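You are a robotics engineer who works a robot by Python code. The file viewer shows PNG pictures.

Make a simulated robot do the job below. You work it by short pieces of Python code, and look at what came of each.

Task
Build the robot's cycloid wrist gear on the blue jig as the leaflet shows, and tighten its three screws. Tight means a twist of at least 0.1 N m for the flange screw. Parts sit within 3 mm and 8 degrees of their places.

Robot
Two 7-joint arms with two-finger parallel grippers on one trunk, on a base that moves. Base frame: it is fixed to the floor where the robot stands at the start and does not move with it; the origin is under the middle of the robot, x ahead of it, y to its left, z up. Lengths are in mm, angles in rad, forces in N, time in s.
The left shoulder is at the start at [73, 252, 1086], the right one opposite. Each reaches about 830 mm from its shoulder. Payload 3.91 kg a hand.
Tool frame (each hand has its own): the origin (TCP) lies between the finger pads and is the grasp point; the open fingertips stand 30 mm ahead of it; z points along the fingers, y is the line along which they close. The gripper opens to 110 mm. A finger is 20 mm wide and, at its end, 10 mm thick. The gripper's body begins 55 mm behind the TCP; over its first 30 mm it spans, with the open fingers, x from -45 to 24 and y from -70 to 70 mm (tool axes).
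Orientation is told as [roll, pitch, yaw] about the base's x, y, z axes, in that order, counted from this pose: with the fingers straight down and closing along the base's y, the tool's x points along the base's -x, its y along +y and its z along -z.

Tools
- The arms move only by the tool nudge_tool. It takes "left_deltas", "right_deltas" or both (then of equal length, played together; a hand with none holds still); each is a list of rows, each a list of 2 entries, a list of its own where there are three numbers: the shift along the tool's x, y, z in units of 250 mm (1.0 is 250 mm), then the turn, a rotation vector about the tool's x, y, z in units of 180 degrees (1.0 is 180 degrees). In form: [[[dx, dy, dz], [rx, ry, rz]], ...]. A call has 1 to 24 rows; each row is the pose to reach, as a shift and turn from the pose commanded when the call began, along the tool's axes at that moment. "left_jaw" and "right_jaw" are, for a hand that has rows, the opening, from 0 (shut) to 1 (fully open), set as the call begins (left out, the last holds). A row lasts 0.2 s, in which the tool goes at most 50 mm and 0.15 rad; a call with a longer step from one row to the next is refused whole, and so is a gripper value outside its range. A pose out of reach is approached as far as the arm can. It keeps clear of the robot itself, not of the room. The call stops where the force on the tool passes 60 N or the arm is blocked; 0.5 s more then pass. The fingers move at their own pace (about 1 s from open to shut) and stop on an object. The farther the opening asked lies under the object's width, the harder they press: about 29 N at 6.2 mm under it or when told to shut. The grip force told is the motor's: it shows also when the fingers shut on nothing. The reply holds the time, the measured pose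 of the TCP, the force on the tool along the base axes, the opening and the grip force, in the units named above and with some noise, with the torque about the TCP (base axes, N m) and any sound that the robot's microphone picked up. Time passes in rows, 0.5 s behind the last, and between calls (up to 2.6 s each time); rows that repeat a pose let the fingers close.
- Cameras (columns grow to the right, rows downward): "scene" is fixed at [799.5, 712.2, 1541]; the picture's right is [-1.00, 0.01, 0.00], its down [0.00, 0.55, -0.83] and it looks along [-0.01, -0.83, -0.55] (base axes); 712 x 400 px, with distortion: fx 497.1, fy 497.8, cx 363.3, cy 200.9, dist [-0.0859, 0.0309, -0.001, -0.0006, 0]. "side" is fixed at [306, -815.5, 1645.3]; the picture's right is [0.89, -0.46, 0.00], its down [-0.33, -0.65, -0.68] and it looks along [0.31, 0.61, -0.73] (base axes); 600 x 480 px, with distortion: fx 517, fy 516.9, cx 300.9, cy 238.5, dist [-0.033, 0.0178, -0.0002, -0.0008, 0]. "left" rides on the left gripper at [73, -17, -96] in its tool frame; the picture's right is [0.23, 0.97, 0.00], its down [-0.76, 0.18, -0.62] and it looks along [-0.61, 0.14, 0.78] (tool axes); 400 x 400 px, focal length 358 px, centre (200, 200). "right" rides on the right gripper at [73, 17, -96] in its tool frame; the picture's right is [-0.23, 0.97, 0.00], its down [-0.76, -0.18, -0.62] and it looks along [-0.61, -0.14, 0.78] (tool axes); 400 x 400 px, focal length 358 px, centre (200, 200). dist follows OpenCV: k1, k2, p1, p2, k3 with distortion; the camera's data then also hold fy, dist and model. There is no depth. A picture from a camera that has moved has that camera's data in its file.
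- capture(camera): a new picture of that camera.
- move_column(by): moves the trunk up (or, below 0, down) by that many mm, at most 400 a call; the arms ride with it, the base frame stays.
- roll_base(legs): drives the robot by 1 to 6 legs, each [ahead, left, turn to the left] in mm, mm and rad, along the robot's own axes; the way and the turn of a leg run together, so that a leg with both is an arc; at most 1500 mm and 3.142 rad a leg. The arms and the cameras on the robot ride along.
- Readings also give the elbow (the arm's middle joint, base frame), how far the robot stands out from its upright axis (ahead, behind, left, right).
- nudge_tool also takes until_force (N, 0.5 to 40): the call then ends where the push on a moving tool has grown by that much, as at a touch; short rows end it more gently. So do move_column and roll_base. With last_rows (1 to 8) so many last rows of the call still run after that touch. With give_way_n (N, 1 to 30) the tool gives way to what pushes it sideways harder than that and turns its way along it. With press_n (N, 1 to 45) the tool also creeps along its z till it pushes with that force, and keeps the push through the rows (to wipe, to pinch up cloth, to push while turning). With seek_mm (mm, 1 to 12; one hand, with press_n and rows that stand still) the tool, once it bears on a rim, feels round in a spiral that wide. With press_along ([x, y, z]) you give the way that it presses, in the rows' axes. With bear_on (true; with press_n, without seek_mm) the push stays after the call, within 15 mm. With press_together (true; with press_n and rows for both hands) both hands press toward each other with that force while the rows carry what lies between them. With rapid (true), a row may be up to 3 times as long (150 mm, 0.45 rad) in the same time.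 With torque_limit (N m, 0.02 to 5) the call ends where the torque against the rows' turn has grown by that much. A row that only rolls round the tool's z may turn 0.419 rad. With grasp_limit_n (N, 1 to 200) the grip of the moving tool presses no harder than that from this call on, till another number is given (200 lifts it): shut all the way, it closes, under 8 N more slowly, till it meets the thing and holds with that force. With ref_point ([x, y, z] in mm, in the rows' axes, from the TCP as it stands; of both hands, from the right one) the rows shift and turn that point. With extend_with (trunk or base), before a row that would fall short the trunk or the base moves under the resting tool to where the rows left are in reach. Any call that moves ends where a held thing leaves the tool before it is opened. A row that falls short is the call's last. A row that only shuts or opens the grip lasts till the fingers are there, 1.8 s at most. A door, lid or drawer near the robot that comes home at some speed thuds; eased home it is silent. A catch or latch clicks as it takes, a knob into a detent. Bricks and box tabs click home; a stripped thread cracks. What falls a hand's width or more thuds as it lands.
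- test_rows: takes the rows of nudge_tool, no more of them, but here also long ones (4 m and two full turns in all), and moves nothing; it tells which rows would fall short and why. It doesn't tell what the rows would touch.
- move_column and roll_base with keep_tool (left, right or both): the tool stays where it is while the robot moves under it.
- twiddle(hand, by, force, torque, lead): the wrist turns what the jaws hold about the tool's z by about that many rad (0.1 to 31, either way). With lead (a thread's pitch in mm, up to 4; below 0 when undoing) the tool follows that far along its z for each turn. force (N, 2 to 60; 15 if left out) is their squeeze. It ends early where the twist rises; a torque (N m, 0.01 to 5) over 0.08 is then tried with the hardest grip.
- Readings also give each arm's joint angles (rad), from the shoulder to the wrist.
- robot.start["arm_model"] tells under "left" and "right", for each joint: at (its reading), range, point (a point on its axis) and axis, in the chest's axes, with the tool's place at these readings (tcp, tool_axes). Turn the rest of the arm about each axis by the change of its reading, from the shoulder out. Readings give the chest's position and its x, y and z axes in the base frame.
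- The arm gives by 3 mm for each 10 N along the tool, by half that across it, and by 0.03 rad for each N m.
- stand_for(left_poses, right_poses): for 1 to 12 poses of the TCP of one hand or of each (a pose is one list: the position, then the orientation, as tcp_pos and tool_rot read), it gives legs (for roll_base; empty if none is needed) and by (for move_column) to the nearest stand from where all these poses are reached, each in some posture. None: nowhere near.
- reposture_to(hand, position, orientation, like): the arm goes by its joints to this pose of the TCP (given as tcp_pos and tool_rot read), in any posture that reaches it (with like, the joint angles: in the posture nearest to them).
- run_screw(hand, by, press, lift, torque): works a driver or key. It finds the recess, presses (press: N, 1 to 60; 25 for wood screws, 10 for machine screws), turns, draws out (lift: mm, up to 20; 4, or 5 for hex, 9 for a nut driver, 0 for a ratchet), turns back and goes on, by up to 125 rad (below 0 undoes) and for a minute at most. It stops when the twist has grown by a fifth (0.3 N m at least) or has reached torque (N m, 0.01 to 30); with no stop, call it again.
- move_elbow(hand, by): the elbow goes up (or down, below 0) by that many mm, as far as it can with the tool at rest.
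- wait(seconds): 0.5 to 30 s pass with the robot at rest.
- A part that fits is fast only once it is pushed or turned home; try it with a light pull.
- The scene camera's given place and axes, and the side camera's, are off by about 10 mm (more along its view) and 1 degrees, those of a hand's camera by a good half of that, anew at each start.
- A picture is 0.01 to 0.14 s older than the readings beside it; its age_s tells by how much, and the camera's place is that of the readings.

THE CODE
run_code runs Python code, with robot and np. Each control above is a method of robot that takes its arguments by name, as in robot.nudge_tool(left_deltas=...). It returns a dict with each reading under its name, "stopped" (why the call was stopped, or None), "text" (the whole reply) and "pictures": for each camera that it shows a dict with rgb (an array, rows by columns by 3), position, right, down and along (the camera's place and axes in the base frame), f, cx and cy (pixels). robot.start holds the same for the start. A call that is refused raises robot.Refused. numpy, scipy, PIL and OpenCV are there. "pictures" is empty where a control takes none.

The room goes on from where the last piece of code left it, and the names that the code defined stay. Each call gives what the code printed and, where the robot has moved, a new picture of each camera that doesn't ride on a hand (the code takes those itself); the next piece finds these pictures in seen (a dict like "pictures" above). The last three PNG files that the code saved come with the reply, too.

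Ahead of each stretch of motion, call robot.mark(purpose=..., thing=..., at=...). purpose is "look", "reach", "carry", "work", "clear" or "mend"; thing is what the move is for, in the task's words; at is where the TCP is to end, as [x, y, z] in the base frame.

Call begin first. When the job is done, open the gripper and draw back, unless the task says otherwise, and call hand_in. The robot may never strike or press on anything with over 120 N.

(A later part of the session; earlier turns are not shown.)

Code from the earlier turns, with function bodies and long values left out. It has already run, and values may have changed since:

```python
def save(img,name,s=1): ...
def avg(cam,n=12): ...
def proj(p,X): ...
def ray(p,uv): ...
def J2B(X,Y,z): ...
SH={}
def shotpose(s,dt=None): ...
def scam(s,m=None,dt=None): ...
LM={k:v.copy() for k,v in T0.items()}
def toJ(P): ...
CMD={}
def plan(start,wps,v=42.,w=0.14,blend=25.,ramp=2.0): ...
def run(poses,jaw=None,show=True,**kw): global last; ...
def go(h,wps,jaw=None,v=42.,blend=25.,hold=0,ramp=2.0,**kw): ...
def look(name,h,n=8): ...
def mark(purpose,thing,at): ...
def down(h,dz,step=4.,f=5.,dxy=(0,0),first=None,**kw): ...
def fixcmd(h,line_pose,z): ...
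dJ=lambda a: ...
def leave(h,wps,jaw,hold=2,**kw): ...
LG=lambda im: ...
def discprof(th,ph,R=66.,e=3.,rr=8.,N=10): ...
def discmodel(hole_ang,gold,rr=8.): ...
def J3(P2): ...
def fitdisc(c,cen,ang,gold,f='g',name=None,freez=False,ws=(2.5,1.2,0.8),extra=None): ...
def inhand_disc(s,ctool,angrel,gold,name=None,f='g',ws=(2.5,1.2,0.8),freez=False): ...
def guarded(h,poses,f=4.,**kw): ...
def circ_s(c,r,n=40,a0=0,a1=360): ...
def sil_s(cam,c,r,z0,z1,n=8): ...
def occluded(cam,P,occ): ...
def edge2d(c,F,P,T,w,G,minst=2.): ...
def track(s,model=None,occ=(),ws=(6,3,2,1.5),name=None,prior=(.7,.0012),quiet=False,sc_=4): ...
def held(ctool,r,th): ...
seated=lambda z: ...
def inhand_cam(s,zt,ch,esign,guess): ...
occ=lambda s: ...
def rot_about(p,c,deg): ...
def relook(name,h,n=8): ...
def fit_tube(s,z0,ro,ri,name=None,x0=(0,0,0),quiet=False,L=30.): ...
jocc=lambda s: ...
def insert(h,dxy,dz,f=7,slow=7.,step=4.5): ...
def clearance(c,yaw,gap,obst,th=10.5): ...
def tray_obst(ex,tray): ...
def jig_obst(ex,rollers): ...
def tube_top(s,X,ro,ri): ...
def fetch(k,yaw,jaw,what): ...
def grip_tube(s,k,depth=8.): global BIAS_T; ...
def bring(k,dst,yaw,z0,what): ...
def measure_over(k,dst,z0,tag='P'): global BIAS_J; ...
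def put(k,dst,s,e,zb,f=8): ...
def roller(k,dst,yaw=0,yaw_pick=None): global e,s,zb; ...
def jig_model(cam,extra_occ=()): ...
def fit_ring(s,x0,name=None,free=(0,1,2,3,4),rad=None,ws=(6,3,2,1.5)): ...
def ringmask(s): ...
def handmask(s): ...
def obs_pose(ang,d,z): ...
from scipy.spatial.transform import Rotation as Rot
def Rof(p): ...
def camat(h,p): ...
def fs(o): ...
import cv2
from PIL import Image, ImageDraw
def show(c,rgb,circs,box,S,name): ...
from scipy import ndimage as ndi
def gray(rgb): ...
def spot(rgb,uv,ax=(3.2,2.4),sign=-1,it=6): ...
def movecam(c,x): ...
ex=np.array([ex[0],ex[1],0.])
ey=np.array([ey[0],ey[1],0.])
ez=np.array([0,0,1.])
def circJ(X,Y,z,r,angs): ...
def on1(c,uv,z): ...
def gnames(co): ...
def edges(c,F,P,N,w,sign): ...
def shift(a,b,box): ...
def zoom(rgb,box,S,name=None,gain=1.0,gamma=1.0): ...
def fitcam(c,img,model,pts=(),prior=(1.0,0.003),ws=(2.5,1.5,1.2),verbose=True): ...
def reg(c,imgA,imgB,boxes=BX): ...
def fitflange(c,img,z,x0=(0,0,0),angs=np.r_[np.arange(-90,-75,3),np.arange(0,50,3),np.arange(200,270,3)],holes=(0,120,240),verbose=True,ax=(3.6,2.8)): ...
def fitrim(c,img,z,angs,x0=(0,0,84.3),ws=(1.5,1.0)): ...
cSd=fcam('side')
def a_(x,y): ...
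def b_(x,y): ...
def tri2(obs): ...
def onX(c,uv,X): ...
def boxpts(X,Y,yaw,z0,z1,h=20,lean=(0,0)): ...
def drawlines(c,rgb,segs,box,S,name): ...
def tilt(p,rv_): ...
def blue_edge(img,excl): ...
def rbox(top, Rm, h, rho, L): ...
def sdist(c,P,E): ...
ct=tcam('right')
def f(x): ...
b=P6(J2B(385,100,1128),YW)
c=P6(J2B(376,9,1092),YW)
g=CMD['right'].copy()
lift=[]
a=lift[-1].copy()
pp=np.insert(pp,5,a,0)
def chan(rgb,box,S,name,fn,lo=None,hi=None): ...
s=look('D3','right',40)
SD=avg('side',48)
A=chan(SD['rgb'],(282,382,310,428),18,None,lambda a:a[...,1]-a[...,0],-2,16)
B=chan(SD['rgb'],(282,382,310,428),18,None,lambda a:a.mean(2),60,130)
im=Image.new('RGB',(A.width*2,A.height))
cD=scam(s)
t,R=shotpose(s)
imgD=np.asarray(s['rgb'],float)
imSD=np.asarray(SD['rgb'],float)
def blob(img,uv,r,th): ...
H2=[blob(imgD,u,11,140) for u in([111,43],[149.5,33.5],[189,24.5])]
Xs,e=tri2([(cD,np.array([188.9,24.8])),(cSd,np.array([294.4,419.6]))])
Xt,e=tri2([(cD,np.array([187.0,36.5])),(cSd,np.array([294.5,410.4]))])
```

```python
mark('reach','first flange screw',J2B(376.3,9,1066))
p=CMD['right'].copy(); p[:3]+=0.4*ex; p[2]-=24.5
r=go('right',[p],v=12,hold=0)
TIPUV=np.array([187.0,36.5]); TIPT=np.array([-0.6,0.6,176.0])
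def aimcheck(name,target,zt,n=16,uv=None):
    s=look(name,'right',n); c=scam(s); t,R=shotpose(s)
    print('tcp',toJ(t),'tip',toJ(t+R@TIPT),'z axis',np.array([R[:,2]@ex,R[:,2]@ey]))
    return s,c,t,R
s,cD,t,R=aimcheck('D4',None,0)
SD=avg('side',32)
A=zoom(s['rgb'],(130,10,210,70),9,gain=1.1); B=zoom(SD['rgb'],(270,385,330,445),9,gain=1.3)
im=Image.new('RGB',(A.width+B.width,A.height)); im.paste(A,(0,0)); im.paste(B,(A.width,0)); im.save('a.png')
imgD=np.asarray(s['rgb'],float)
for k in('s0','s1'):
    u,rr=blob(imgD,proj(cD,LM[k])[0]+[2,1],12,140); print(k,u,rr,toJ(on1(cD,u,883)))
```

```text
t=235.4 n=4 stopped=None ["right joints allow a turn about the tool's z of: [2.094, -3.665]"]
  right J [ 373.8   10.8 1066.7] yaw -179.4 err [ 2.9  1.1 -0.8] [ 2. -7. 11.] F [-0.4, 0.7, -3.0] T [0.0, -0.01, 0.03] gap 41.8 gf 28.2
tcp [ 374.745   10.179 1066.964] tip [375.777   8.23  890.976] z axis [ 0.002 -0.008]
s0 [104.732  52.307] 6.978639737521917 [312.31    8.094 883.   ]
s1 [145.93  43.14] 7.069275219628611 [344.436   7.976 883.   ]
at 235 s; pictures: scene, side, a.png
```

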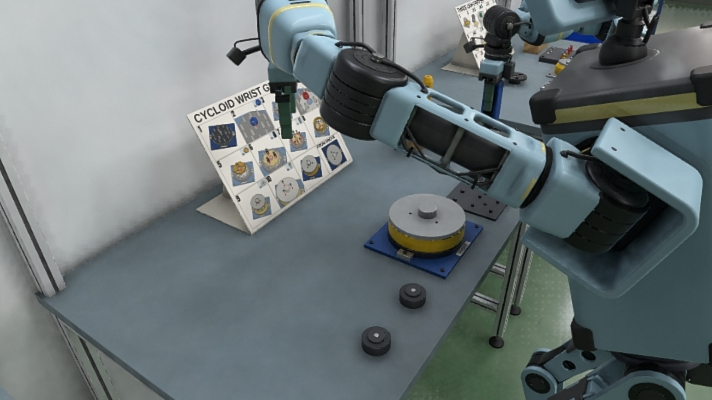

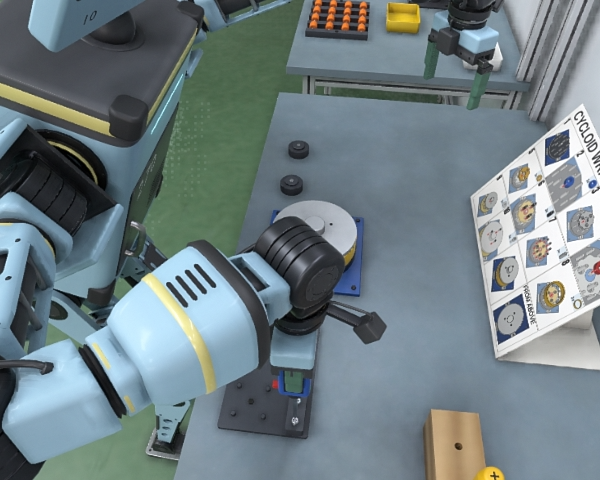

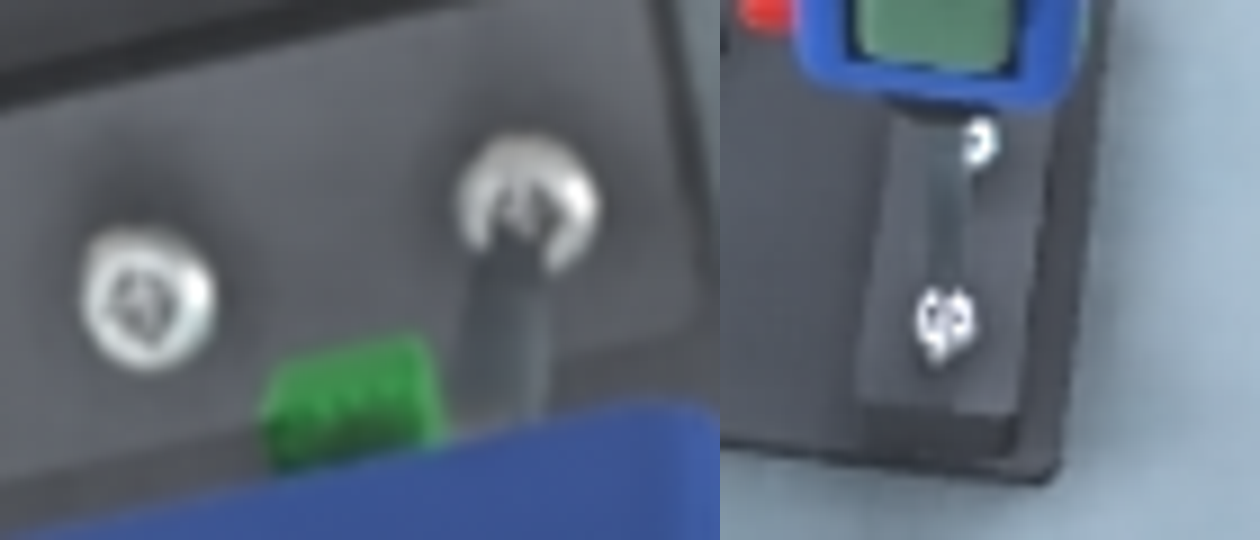

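```python
mark('work','first flange screw',J2B(375,10,1080))
PRE=CMD['right'].copy()
try:
    r=robot.run_screw(hand='right',by=6.3,press=6,lift=20); last=r
    print(r['text'])
except robot.Refused as e: print('refused',e)
s,cD,t,R=aimcheck('D5',None,0)
SD=avg('side',24)
A=zoom(s['rgb'],(130,0,210,70),9,gain=1.1); B=zoom(SD['rgb'],(265,375,335,445),9,gain=1.3)
im=Image.new('RGB',(A.width+B.width,A.height)); im.paste(A,(0,0)); im.paste(B,(A.width,0)); im.save('a.png')
```

```text
time_s: 329.0
left_tcp_pos: [938.3, -183.2, 1168.1]
left_tool_rot: [0.003, -0.001, -3.081]
left_force: [0.0, -0.3, 0.0]
left_wrist_torque: [0.03, 0.01, -0.01]
left_finger_gap: 109.3
left_gripper_force: 0.0
left_joint angles: [2.3, 0.337, -1.756, 0.937, -1.253, 1.724, 1.236]
left_elbow: [794.0, 82.9, 1300.6]
right_tcp_pos: [454.1, -513.8, 1060.5]
right_tool_rot: [0.002, 0.008, 1.416]
right_force: [0.4, -0.8, -5.1]
right_wrist_torque: [-0.01, -0.01, -0.01]
right_finger_gap: 41.8
right_gripper_force: 29.1
right_joint angles: [2.377, 1.264, -1.89, 2.115, -1.41, 1.597, 1.976]
right_elbow: [150.3, -560.7, 1240.4]
trunk travel left (down, up): [-449.0, 65.0]
robot x, y, heading: [316.5, -0.8, -0.579]
stands out: [690.0, 280.0, 407.0, 633.0]
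chest position: [340.9, -14.5, 1197.6]
chest axes: [[0.7814, -0.5138, -0.3542], [0.5495, 0.8355, 0.0001], [0.2959, -0.1947, 0.9352]]
turned: 0.0
stopped: the bit has found no recess
tcp [ 374.76     6.608 1060.491] tip [375.678   5.967 884.493] z axis [0.007 0.001]
at 329 s; pictures: scene, side, a.png
```

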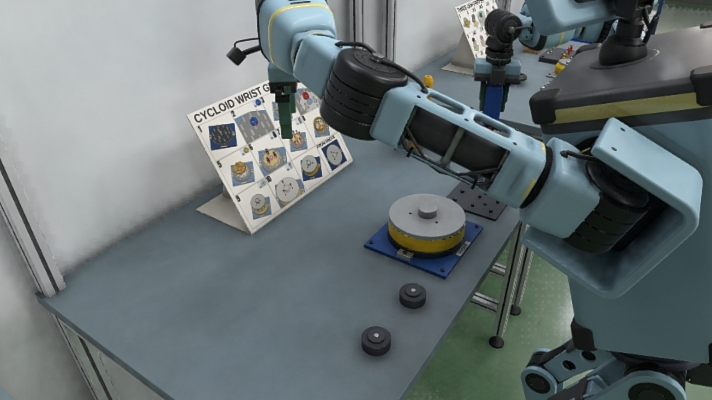

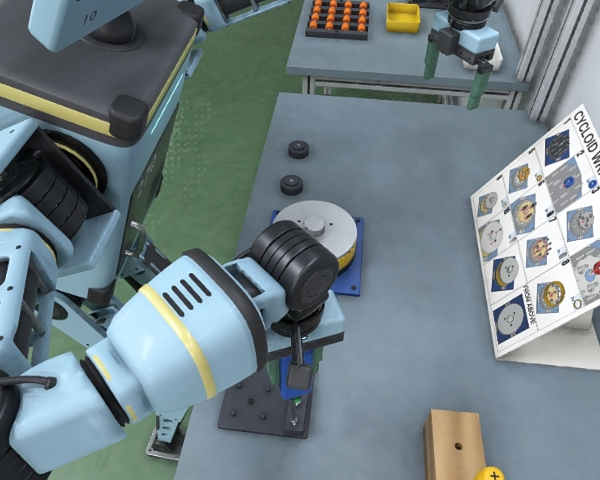

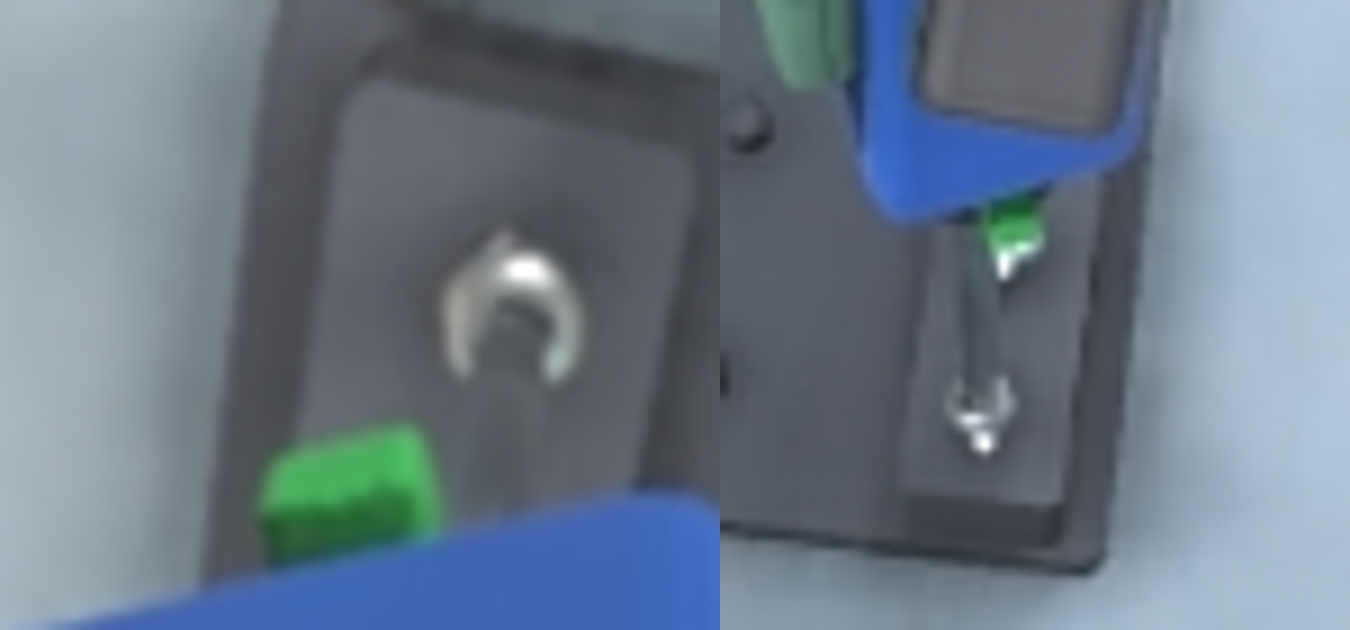

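```python
r=robot.wait(seconds=0.5); print(r['right_force'],r.get('right_mean force'),r['right_wrist_torque'],r['right_tcp_pos'],r['right_tool_rot']); last=r
s,cD,t,R=aimcheck('D5',None,0,n=40)
SD=avg('side',40)
A=zoom(SH['D3']['rgb'],(172,14,204,62),15,gain=1.2,gamma=.9); B=zoom(SH['D4']['rgb'],(172,14,204,62),15,gain=1.2,gamma=.9); C_=zoom(s['rgb'],(172,14,204,62),15,gain=1.2,gamma=.9)
im=Image.new('RGB',(A.width*3,A.height)); im.paste(A,(0,0)); im.paste(B,(A.width,0)); im.paste(C_,(2*A.width,0)); im.save('a.png')
A=zoom(imSD,(282,400,308,432),20,gain=1.2); B=zoom(SD['rgb'],(282,400,308,432),20,gain=1.2)
im=Image.new('RGB',(A.width*2,A.height)); im.paste(A,(0,0)); im.paste(B,(A.width,0)); im.save('b.png')
save(s['rgb'],'c.png',2)
```

```text
[0.1, 0.5, -3.5] [-0.27, 0.16, -3.66] [0.01, 0.0, -0.01] [454.1, -513.8, 1060.4] [0.001, 0.008, 1.416]
tcp [ 374.751    6.632 1060.395] tip [375.632   6.08  884.396] z axis [0.007 0.001]
at 330 s; pictures: scene, side, a.png, b.png, c.png
```

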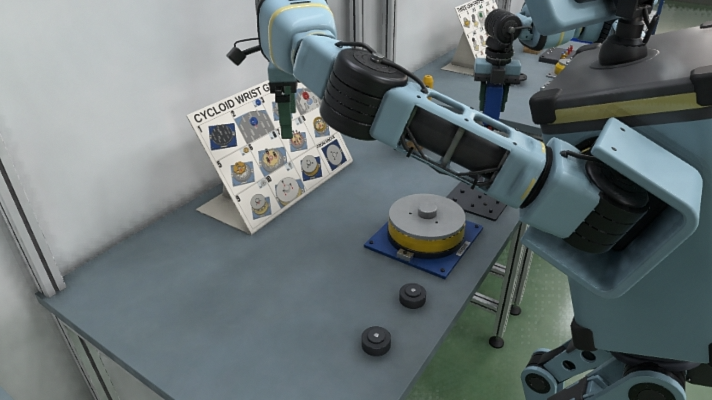

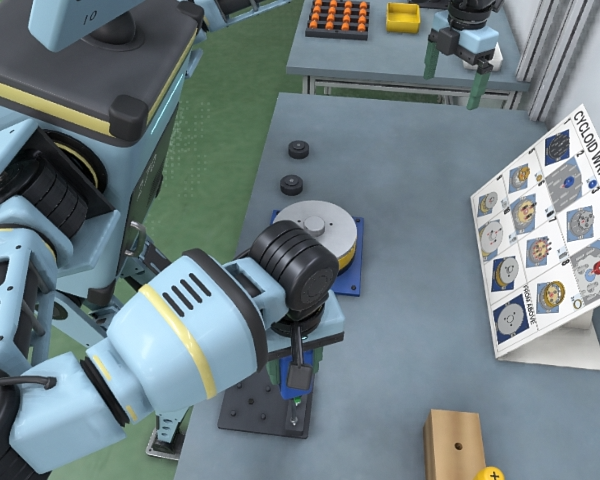

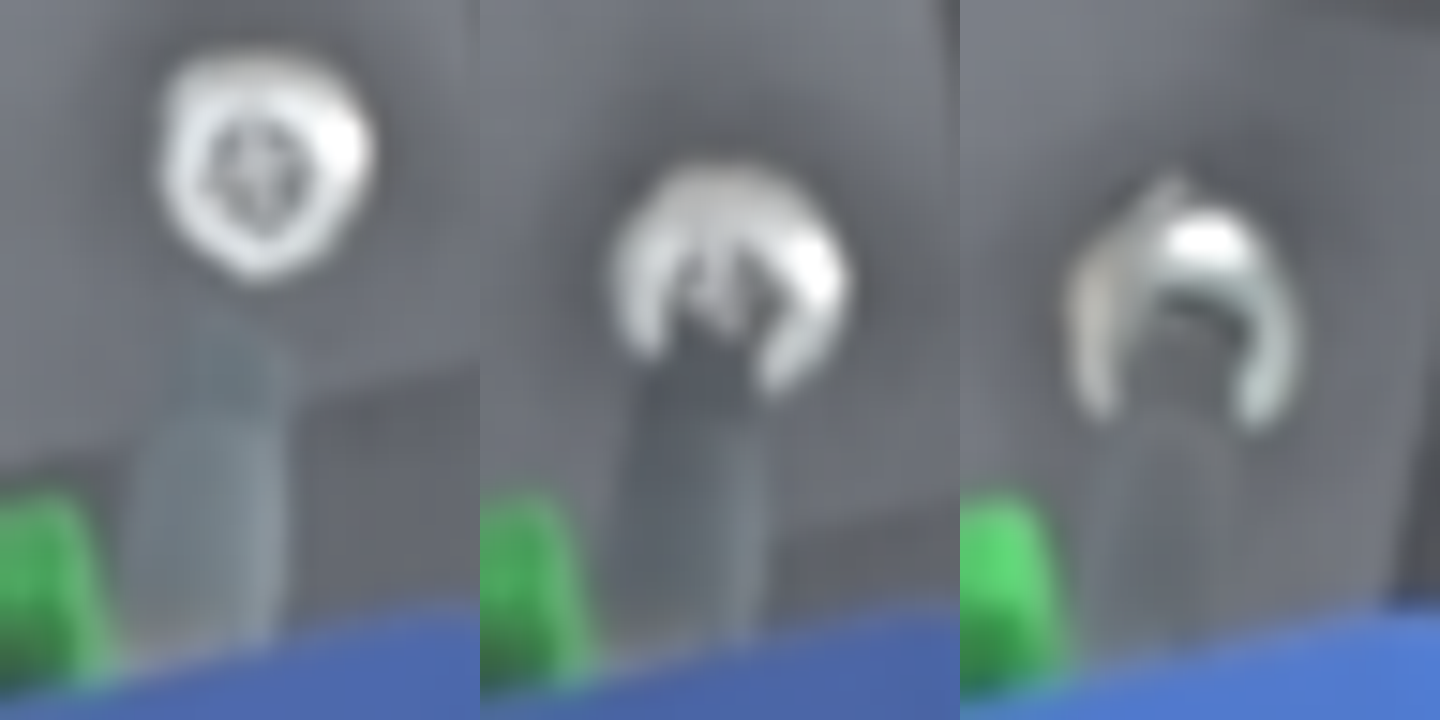

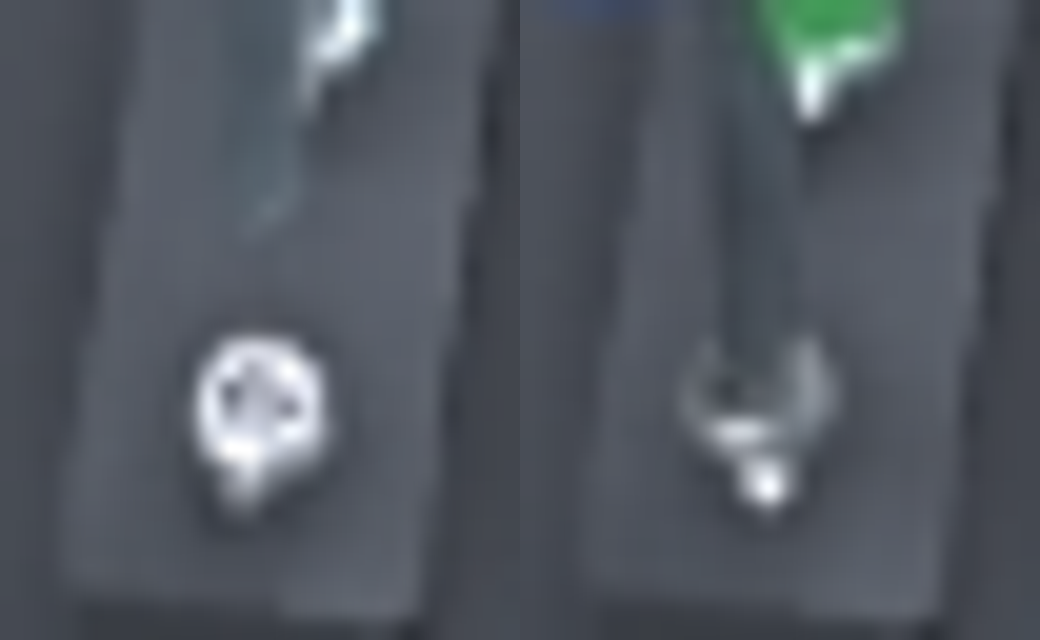

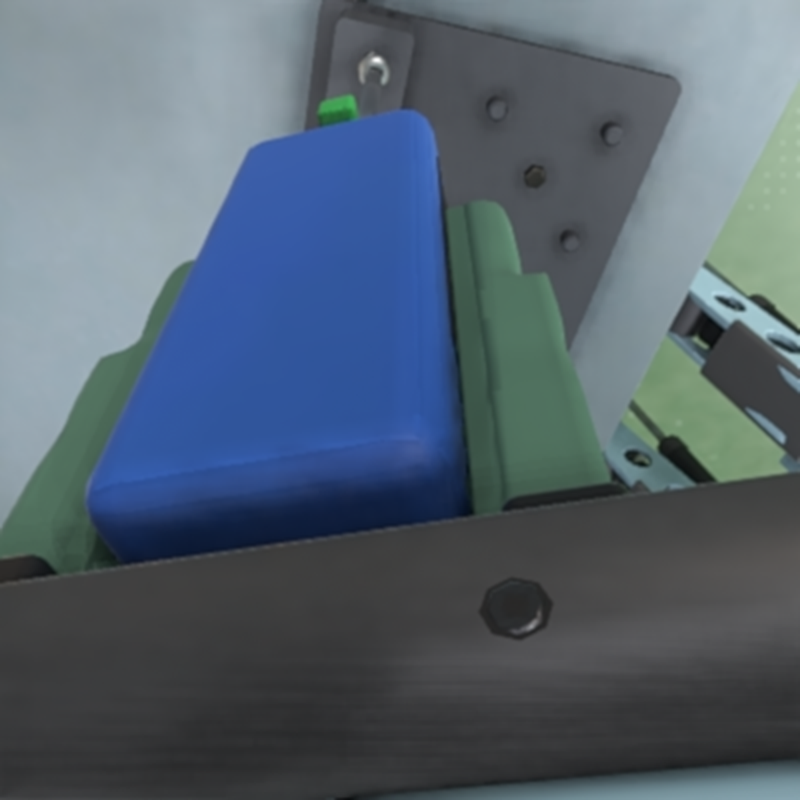

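```python
def sync(h,r=None,errJ=(0,0,0),ref=None):
    r=r or last
    p=np.r_[r[h+'_tcp_pos'],r[h+'_tool_rot']].astype(float)
    ref=CMD[h][5] if ref is None else ref
    p[5]+=2*np.pi*np.round((ref-p[5])/(2*np.pi))
    p[:3]-=errJ[0]*ex+errJ[1]*ey+errJ[2]*ez
    CMD[h]=p; return p
sync('right'); print(toJ(CMD['right'][:3]),np.degrees(CMD['right'][5])+33.4)
mark('mend','first flange screw',J2B(375.5,8.6,1068))
p=CMD['right'].copy(); q1=p.copy(); q1[:3]+=0.6*ex+1.6*ey+0.5*ez; q2=p.copy(); q2[:3]+=0.8*ex+2.0*ey+3.5*ez; q3=q2.copy(); q3[2]=p[2]+7
r=run({'right':np.array([q1,q2,q3])})
def tipviews(s,name='a.png',sbox=(280,395,310,430)):
    SD=avg('side',24)
    A=zoom(s['rgb'],(168,10,208,62),14,gain=1.2,gamma=.9); B=zoom(SD['rgb'],sbox,20,gain=1.2)
    im=Image.new('RGB',(A.width+B.width,max(A.height,B.height))); im.paste(A,(0,0)); im.paste(B,(A.width,0)); im.save(name); return SD
s,cD,t,R=aimcheck('D6',None,0,n=24); SD=tipviews(s)
```

```text
[ 373.966    7.539 1060.4  ] -245.46917620947542
t=330.4 n=3 stopped=None ["right joints allow a turn about the tool's z of: [1.047, -4.887]"]
  right J [ 374.6    8.3 1067.1] yaw -245.5 err [-0.9  0.8 -0.3] [1. 0. 0.] F [-0.2, -0.5, -2.8] T [0.0, 0.02, 0.01] gap 41.8 gf 28.4
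tcp [ 374.786    7.872 1066.677] tip [375.754   7.327 890.678] z axis [0.007 0.001]
at 330 s; pictures: scene, side, a.png
```

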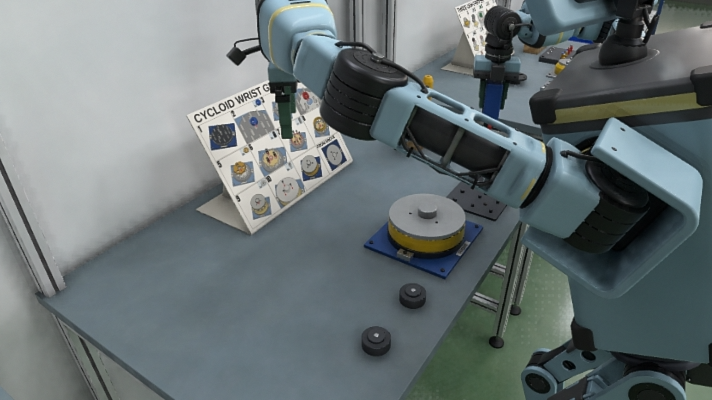

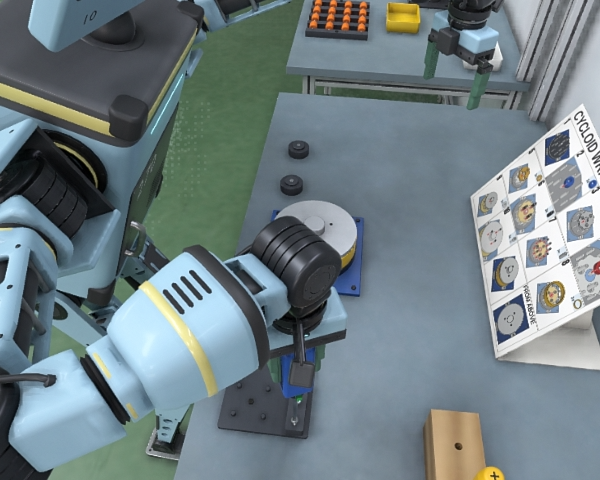

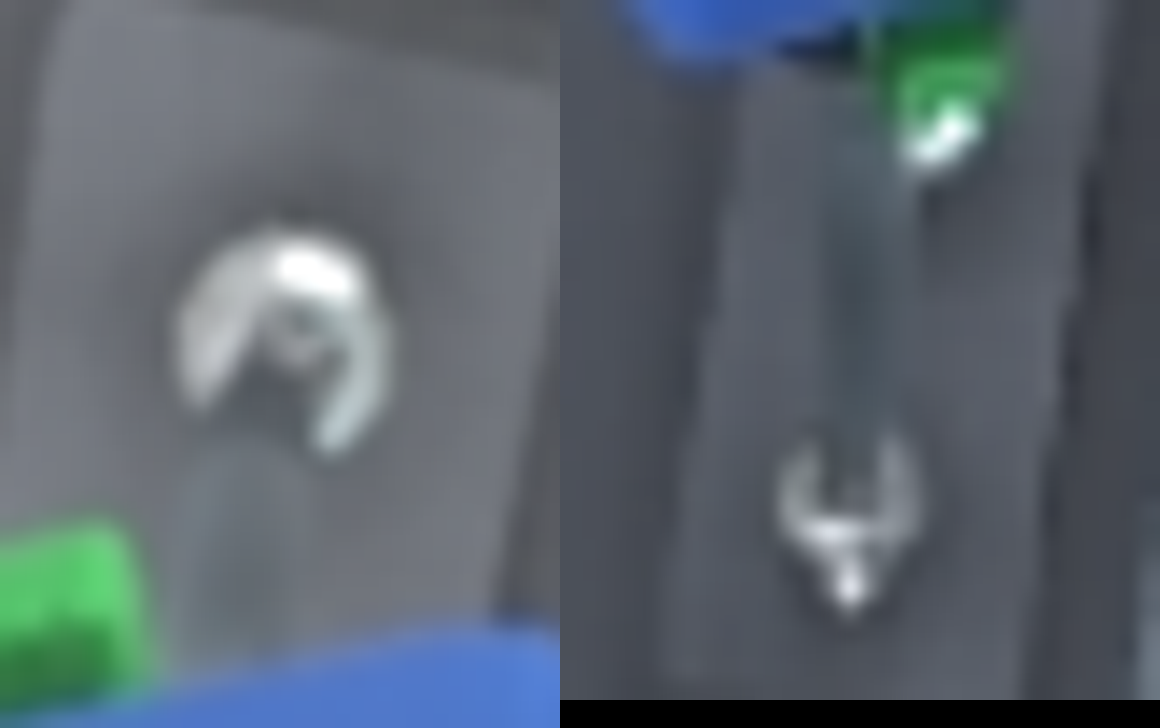

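```python
res=[]
for k,s_ in SH.items():
    try: c=scam(s_)
    except Exception as e: continue
    for q in('s0','s1','s2'):
        uv=proj(c,LM[q])[0]; v=np.array(LM[q])-c['position']; dist=np.linalg.norm(v); ang=np.degrees(np.arccos(-v[2]/dist))
        if 22<uv[0]<378 and 22<uv[1]<270 and dist<260 and v@np.array(c['along'])>0:
            im_=np.asarray(s_['rgb'],float); u,vv=int(uv[0]),int(uv[1]); 
            if gray(im_)[vv-5:vv+6,u-5:u+6].max()>170: res.append((round(dist),round(ang),k,q,np.round(uv).tolist()))
res.sort(); print(res[:24])
tiles=[]
for d,a_2,k,q,uv in res[:12]:
    u,v=int(uv[0]),int(uv[1]); tiles.append(zoom(SH[k]['rgb'],(u-21,v-24,u+21,v+18),9,gain=1.0,gamma=1.1))
W,H=tiles[0].size
im=Image.new('RGB',(W*4,H*3))
for i,t_ in enumerate(tiles): im.paste(t_,(W*(i%4),H*(i//4)))
im.save('a.png')
```

```text
[(152, 39, 'Gb2', 's0', [78.0, 172.0]), (166, 36, 'Tb2', 's0', [84.0, 151.0]), (166, 45, 'Gr9', 's1', [247.0, 233.0]), (169, 45, 'Gr9', 's0', [319.0, 222.0]), (171, 46, 'Gr9', 's2', [180.0, 243.0]), (174, 48, 'Gr7', 's1', [146.0, 251.0]), (181, 43, 'Tr9', 's0', [312.0, 206.0]), (183, 43, 'Tr9', 's2', [184.0, 226.0]), (183, 45, 'Tr7', 's1', [154.0, 231.0]), (194, 52, 'Gr5', 's1', [24.0, 249.0]), (203, 54, 'Gr3', 's0', [31.0, 267.0]), (205, 49, 'Tr5', 's1', [39.0, 227.0]), (211, 51, 'Tr3', 's0', [38.0, 242.0])]
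at 330 s; pictures: a.png
```

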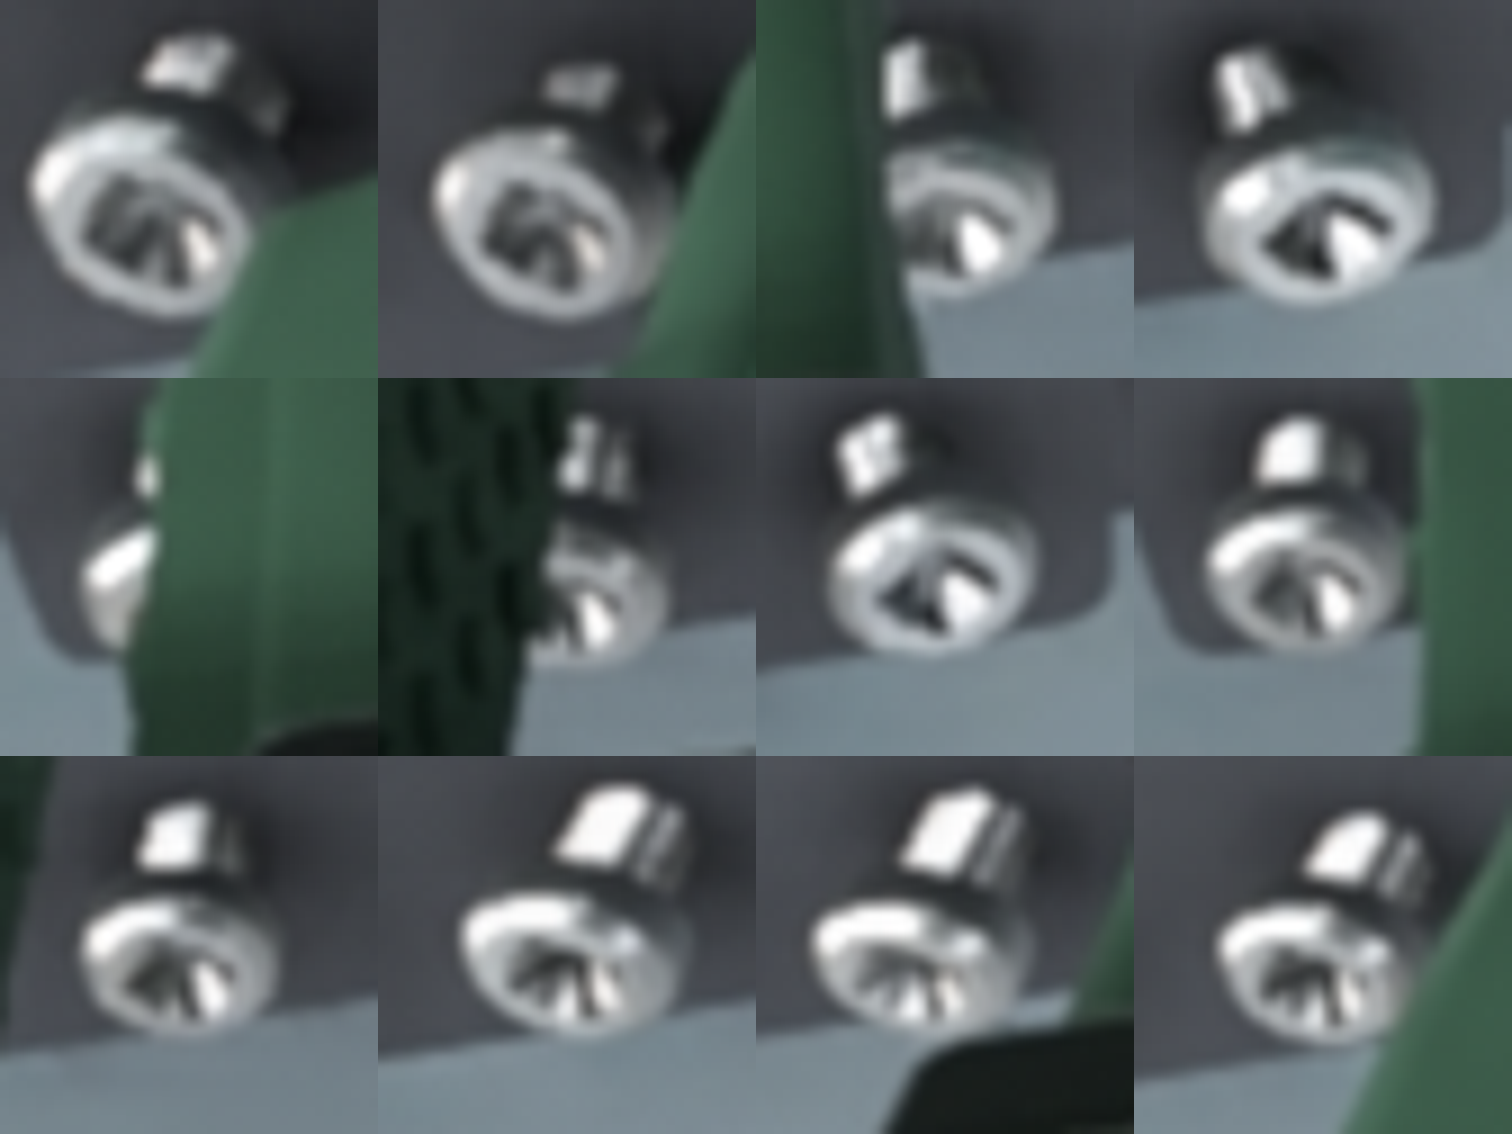

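```python
mark('mend','first flange screw',J2B(375,8,1057))
r=run({'right':np.repeat(CMD['right'][None],10,0)},None,press_n=5)
s,cD,t,R=aimcheck('D7',None,0,n=24); SD=tipviews(s)
```

```text
t=332.6 n=10 stopped=None ['left_mean force: [0.05, 0.16, -0.01]', 'right_mean force: [0.19, 0.05, 0.0]', "right joints allow a turn about the tool's z of: [1.047, -4.887]"]
  right J [ 374.     9.8 1059.4] yaw -245.4 err [ 0.7  0.5 -8. ] [-1. -1.  2.] F [-0.1, -0.6, 2.3] T [0.0, -0.01, 0.02] gap 41.8 gf 29.3
tcp [ 374.663    8.532 1058.874] tip [375.601   8.205 882.875] z axis [0.007 0.003]
at 341 s; pictures: scene, side, a.png
```

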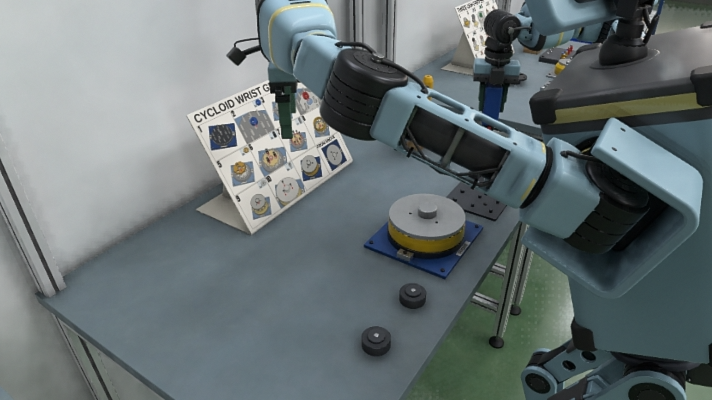

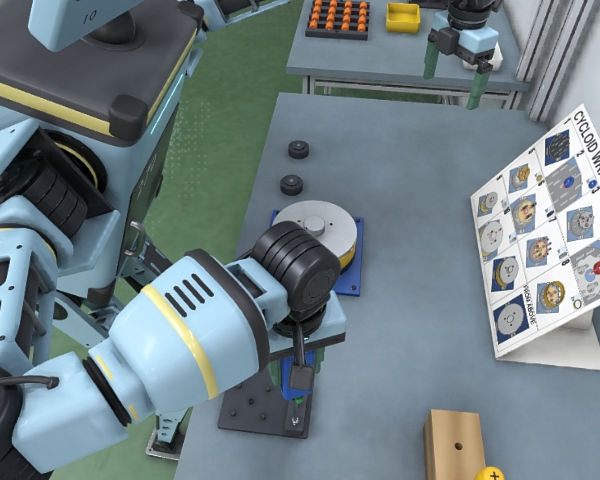

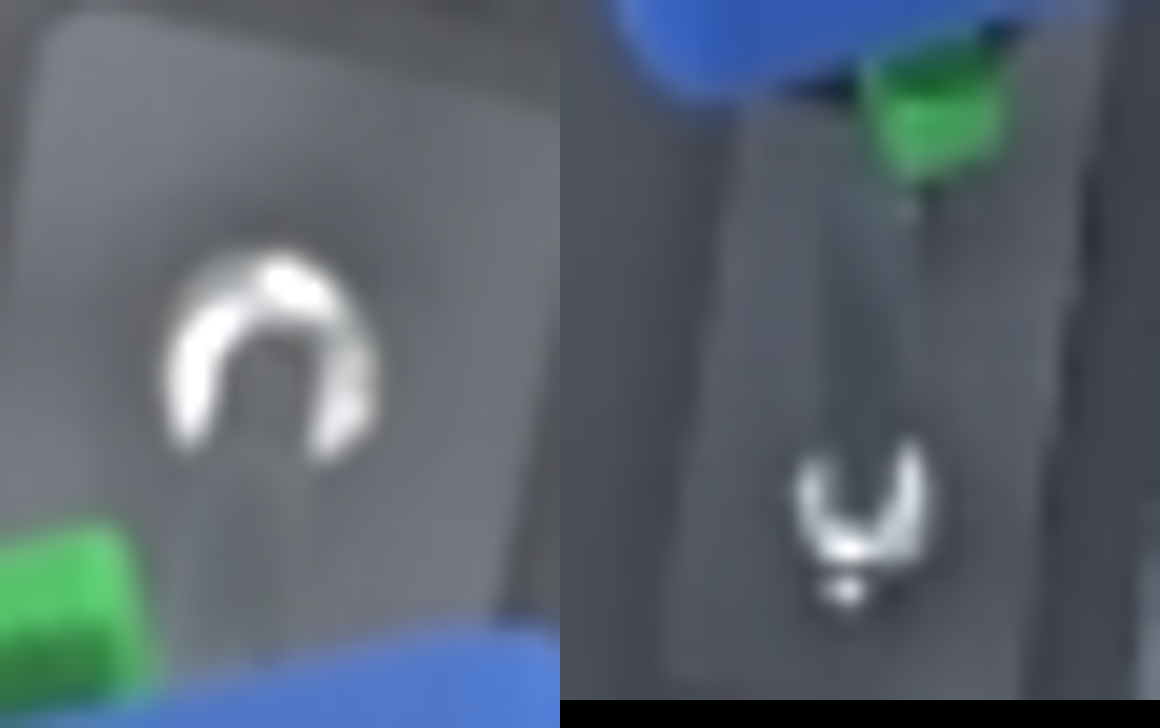

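```python
sync('right'); CMD['right'][2]-=1.3
p=CMD['right'].copy()
def roll_rows(p,degs):
    out=[]
    Rm=Rot.from_euler('xyz',p[3:]); ax=Rm.as_matrix()@np.array([0,0,1.])
    for d in degs: out.append(tilt(p,ax*np.radians(d)))
    return np.array(out)
rows=roll_rows(p,[6,14,22,30,38,46,54,61,65,65,65])
print(np.degrees(rows[:,5])+33.4)
r=run({'right':rows},None,press_n=5)
s,cD,t,R=aimcheck('D8',None,0,n=8); SD=tipviews(s)
```

```text
[-239.354 -231.354 -223.354 -215.354 -207.354 -199.354 -191.354 -184.354 -180.354 -180.354 -180.354]
t=346.4 n=11 stopped=None ['left_mean force: [-0.39, 0.14, -0.27]', 'right_mean force: [-0.2, -0.01, 2.39]', "right joints allow a turn about the tool's z of: [2.094, -3.84]"]
  right J [ 374.2    9.7 1059.6] yaw -180.3 err [-0.2 -0.1  1.5] [-0.  0.  1.] F [-0.4, 0.2, 0.3] T [0.01, 0.0, 0.01] gap 41.8 gf 28.6
tcp [ 374.475    8.439 1058.826] tip [376.117   8.19  882.832] z axis [0.006 0.002]
at 346 s; pictures: scene, side, a.png
```

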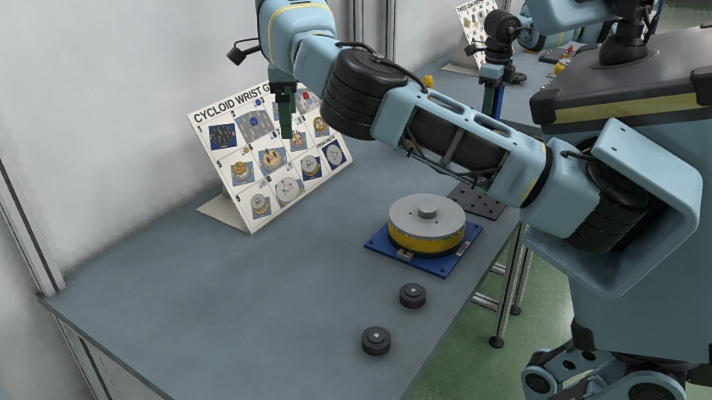

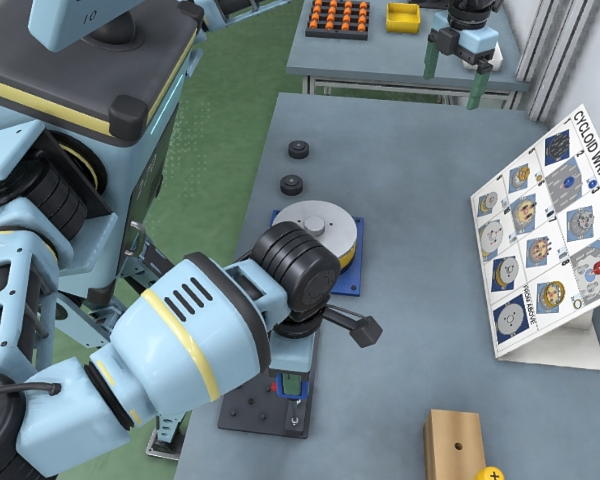

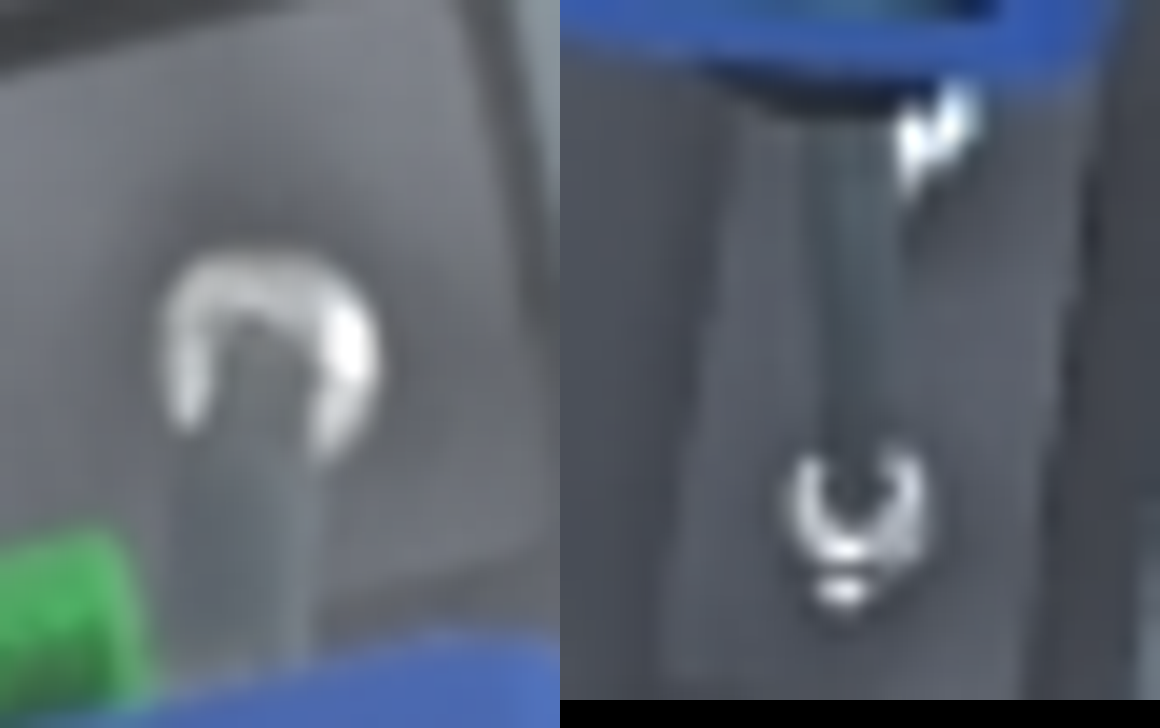

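```python
p=CMD['right'].copy(); rows=[]
for dz in(2,5,8,10):
    q=p.copy(); q[2]+=dz; rows.append(q)
r=run({'right':np.array(rows)})
s,cD,t,R=aimcheck('D9',None,0,n=12); SD=tipviews(s)
```

```text
t=347.5 n=4 stopped=None ["right joints allow a turn about the tool's z of: [2.094, -3.84]"]
  right J [ 374.4   10.3 1066.8] yaw -180.6 err [ 0.4 -0.5 -2.8] [-1.  0. -4.] F [-0.7, 0.8, -3.4] T [-0.01, -0.01, -0.01] gap 41.8 gf 28.6
tcp [ 374.955    9.325 1067.322] tip [376.503   9.11  891.327] z axis [0.005 0.002]
at 348 s; pictures: scene, side, a.png
```

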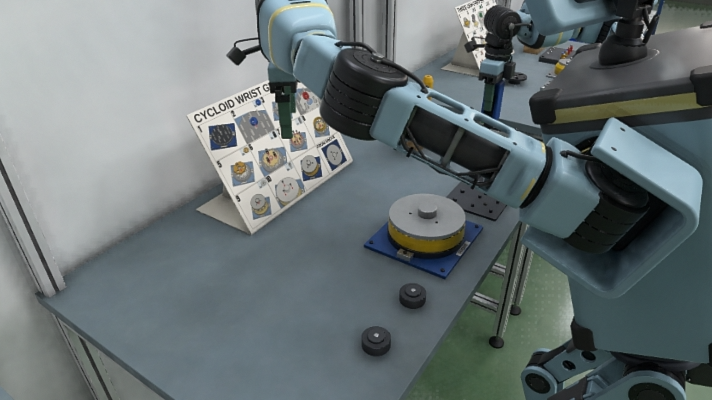

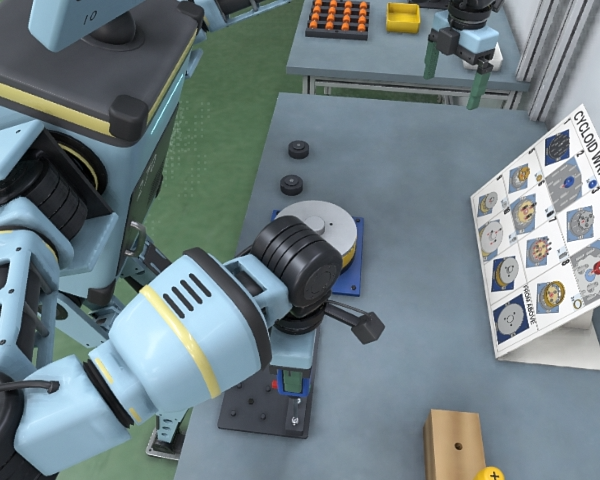

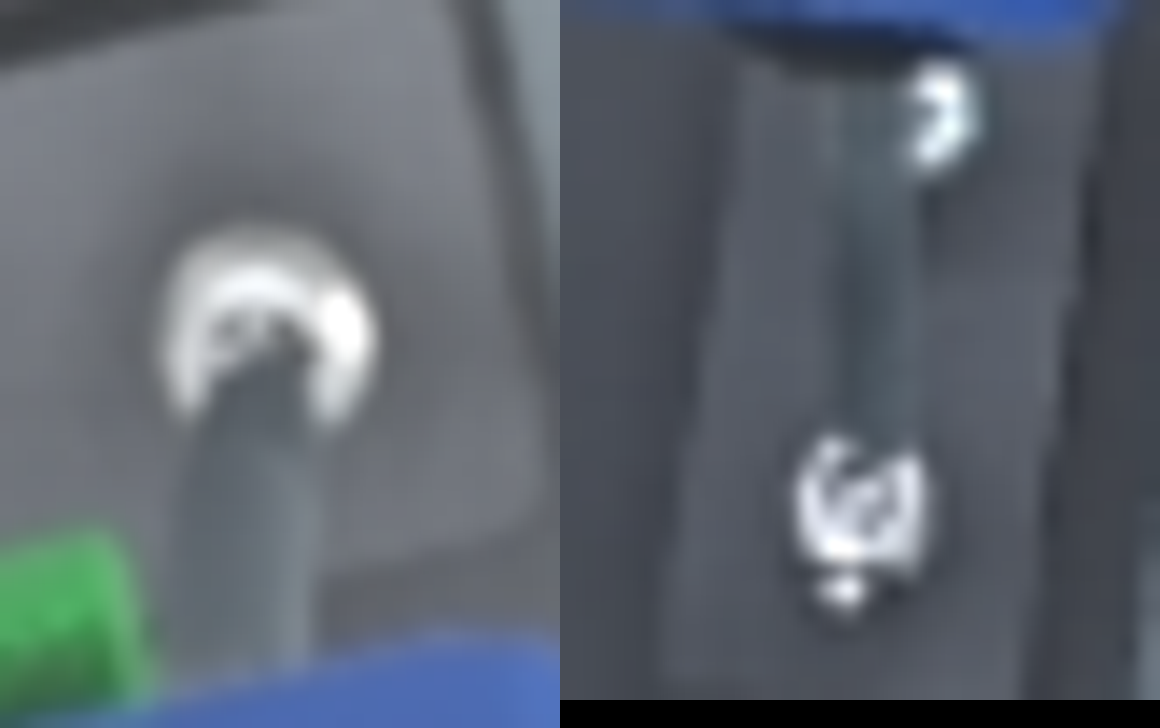

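```python
s=look('D9','right',48)
def big(rgb,box,S,lo,hi,fn=gray):
    x0,y0,x1,y1=box; a=fn(np.asarray(rgb,float))[y0:y1,x0:x1]
    a=cv2.resize(a.astype(np.float32),None,fx=S,fy=S,interpolation=cv2.INTER_LANCZOS4)
    return Image.fromarray((np.clip((a-lo)/(hi-lo),0,1)*255).astype(np.uint8)).convert('RGB')
def sheet(tiles,nc,name):
    W=max(t.width for t in tiles);H=max(t.height for t in tiles)
    im=Image.new('RGB',(W*nc,H*((len(tiles)+nc-1)//nc)))
    for i,t_ in enumerate(tiles): im.paste(t_,(W*(i%nc),H*(i//nc)))
    im.save(name)
T_=[big(SH['D3']['rgb'],(100,32,122,54),17,90,240),big(SH['D3']['rgb'],(138,23,160,45),17,90,240),big(SH['D3']['rgb'],(178,13,200,35),17,90,240),big(SH['D3']['rgb'],(176,28,198,50),17,80,115)]
for k in('D4','D5','D6','D7','D8','D9'): T_.append(big(SH[k]['rgb'],(176,24,198,46),17,65,200))
T_.append(big(SH['D9']['rgb'],(176,24,198,46),17,70,120)); T_.append(big(SH['D8']['rgb'],(176,24,198,46),17,70,120))
sheet(T_,4,'a.png')
for k in('D2','D3','D4','D5','D7','D8','D9'): print(k,shift(SH['D3']['rgb'],SH[k]['rgb'],(160,48,178,66)))
```

```text
D2 [ 1.218 -0.701]
D3 [0. 0.]
D4 [ 0.001 -0.046]
D5 [-0.051  0.195]
D7 [-0.244  0.392]
D8 [-0.348  1.06 ]
D9 [-0.255  1.045]
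at 348 s; pictures: a.png
```

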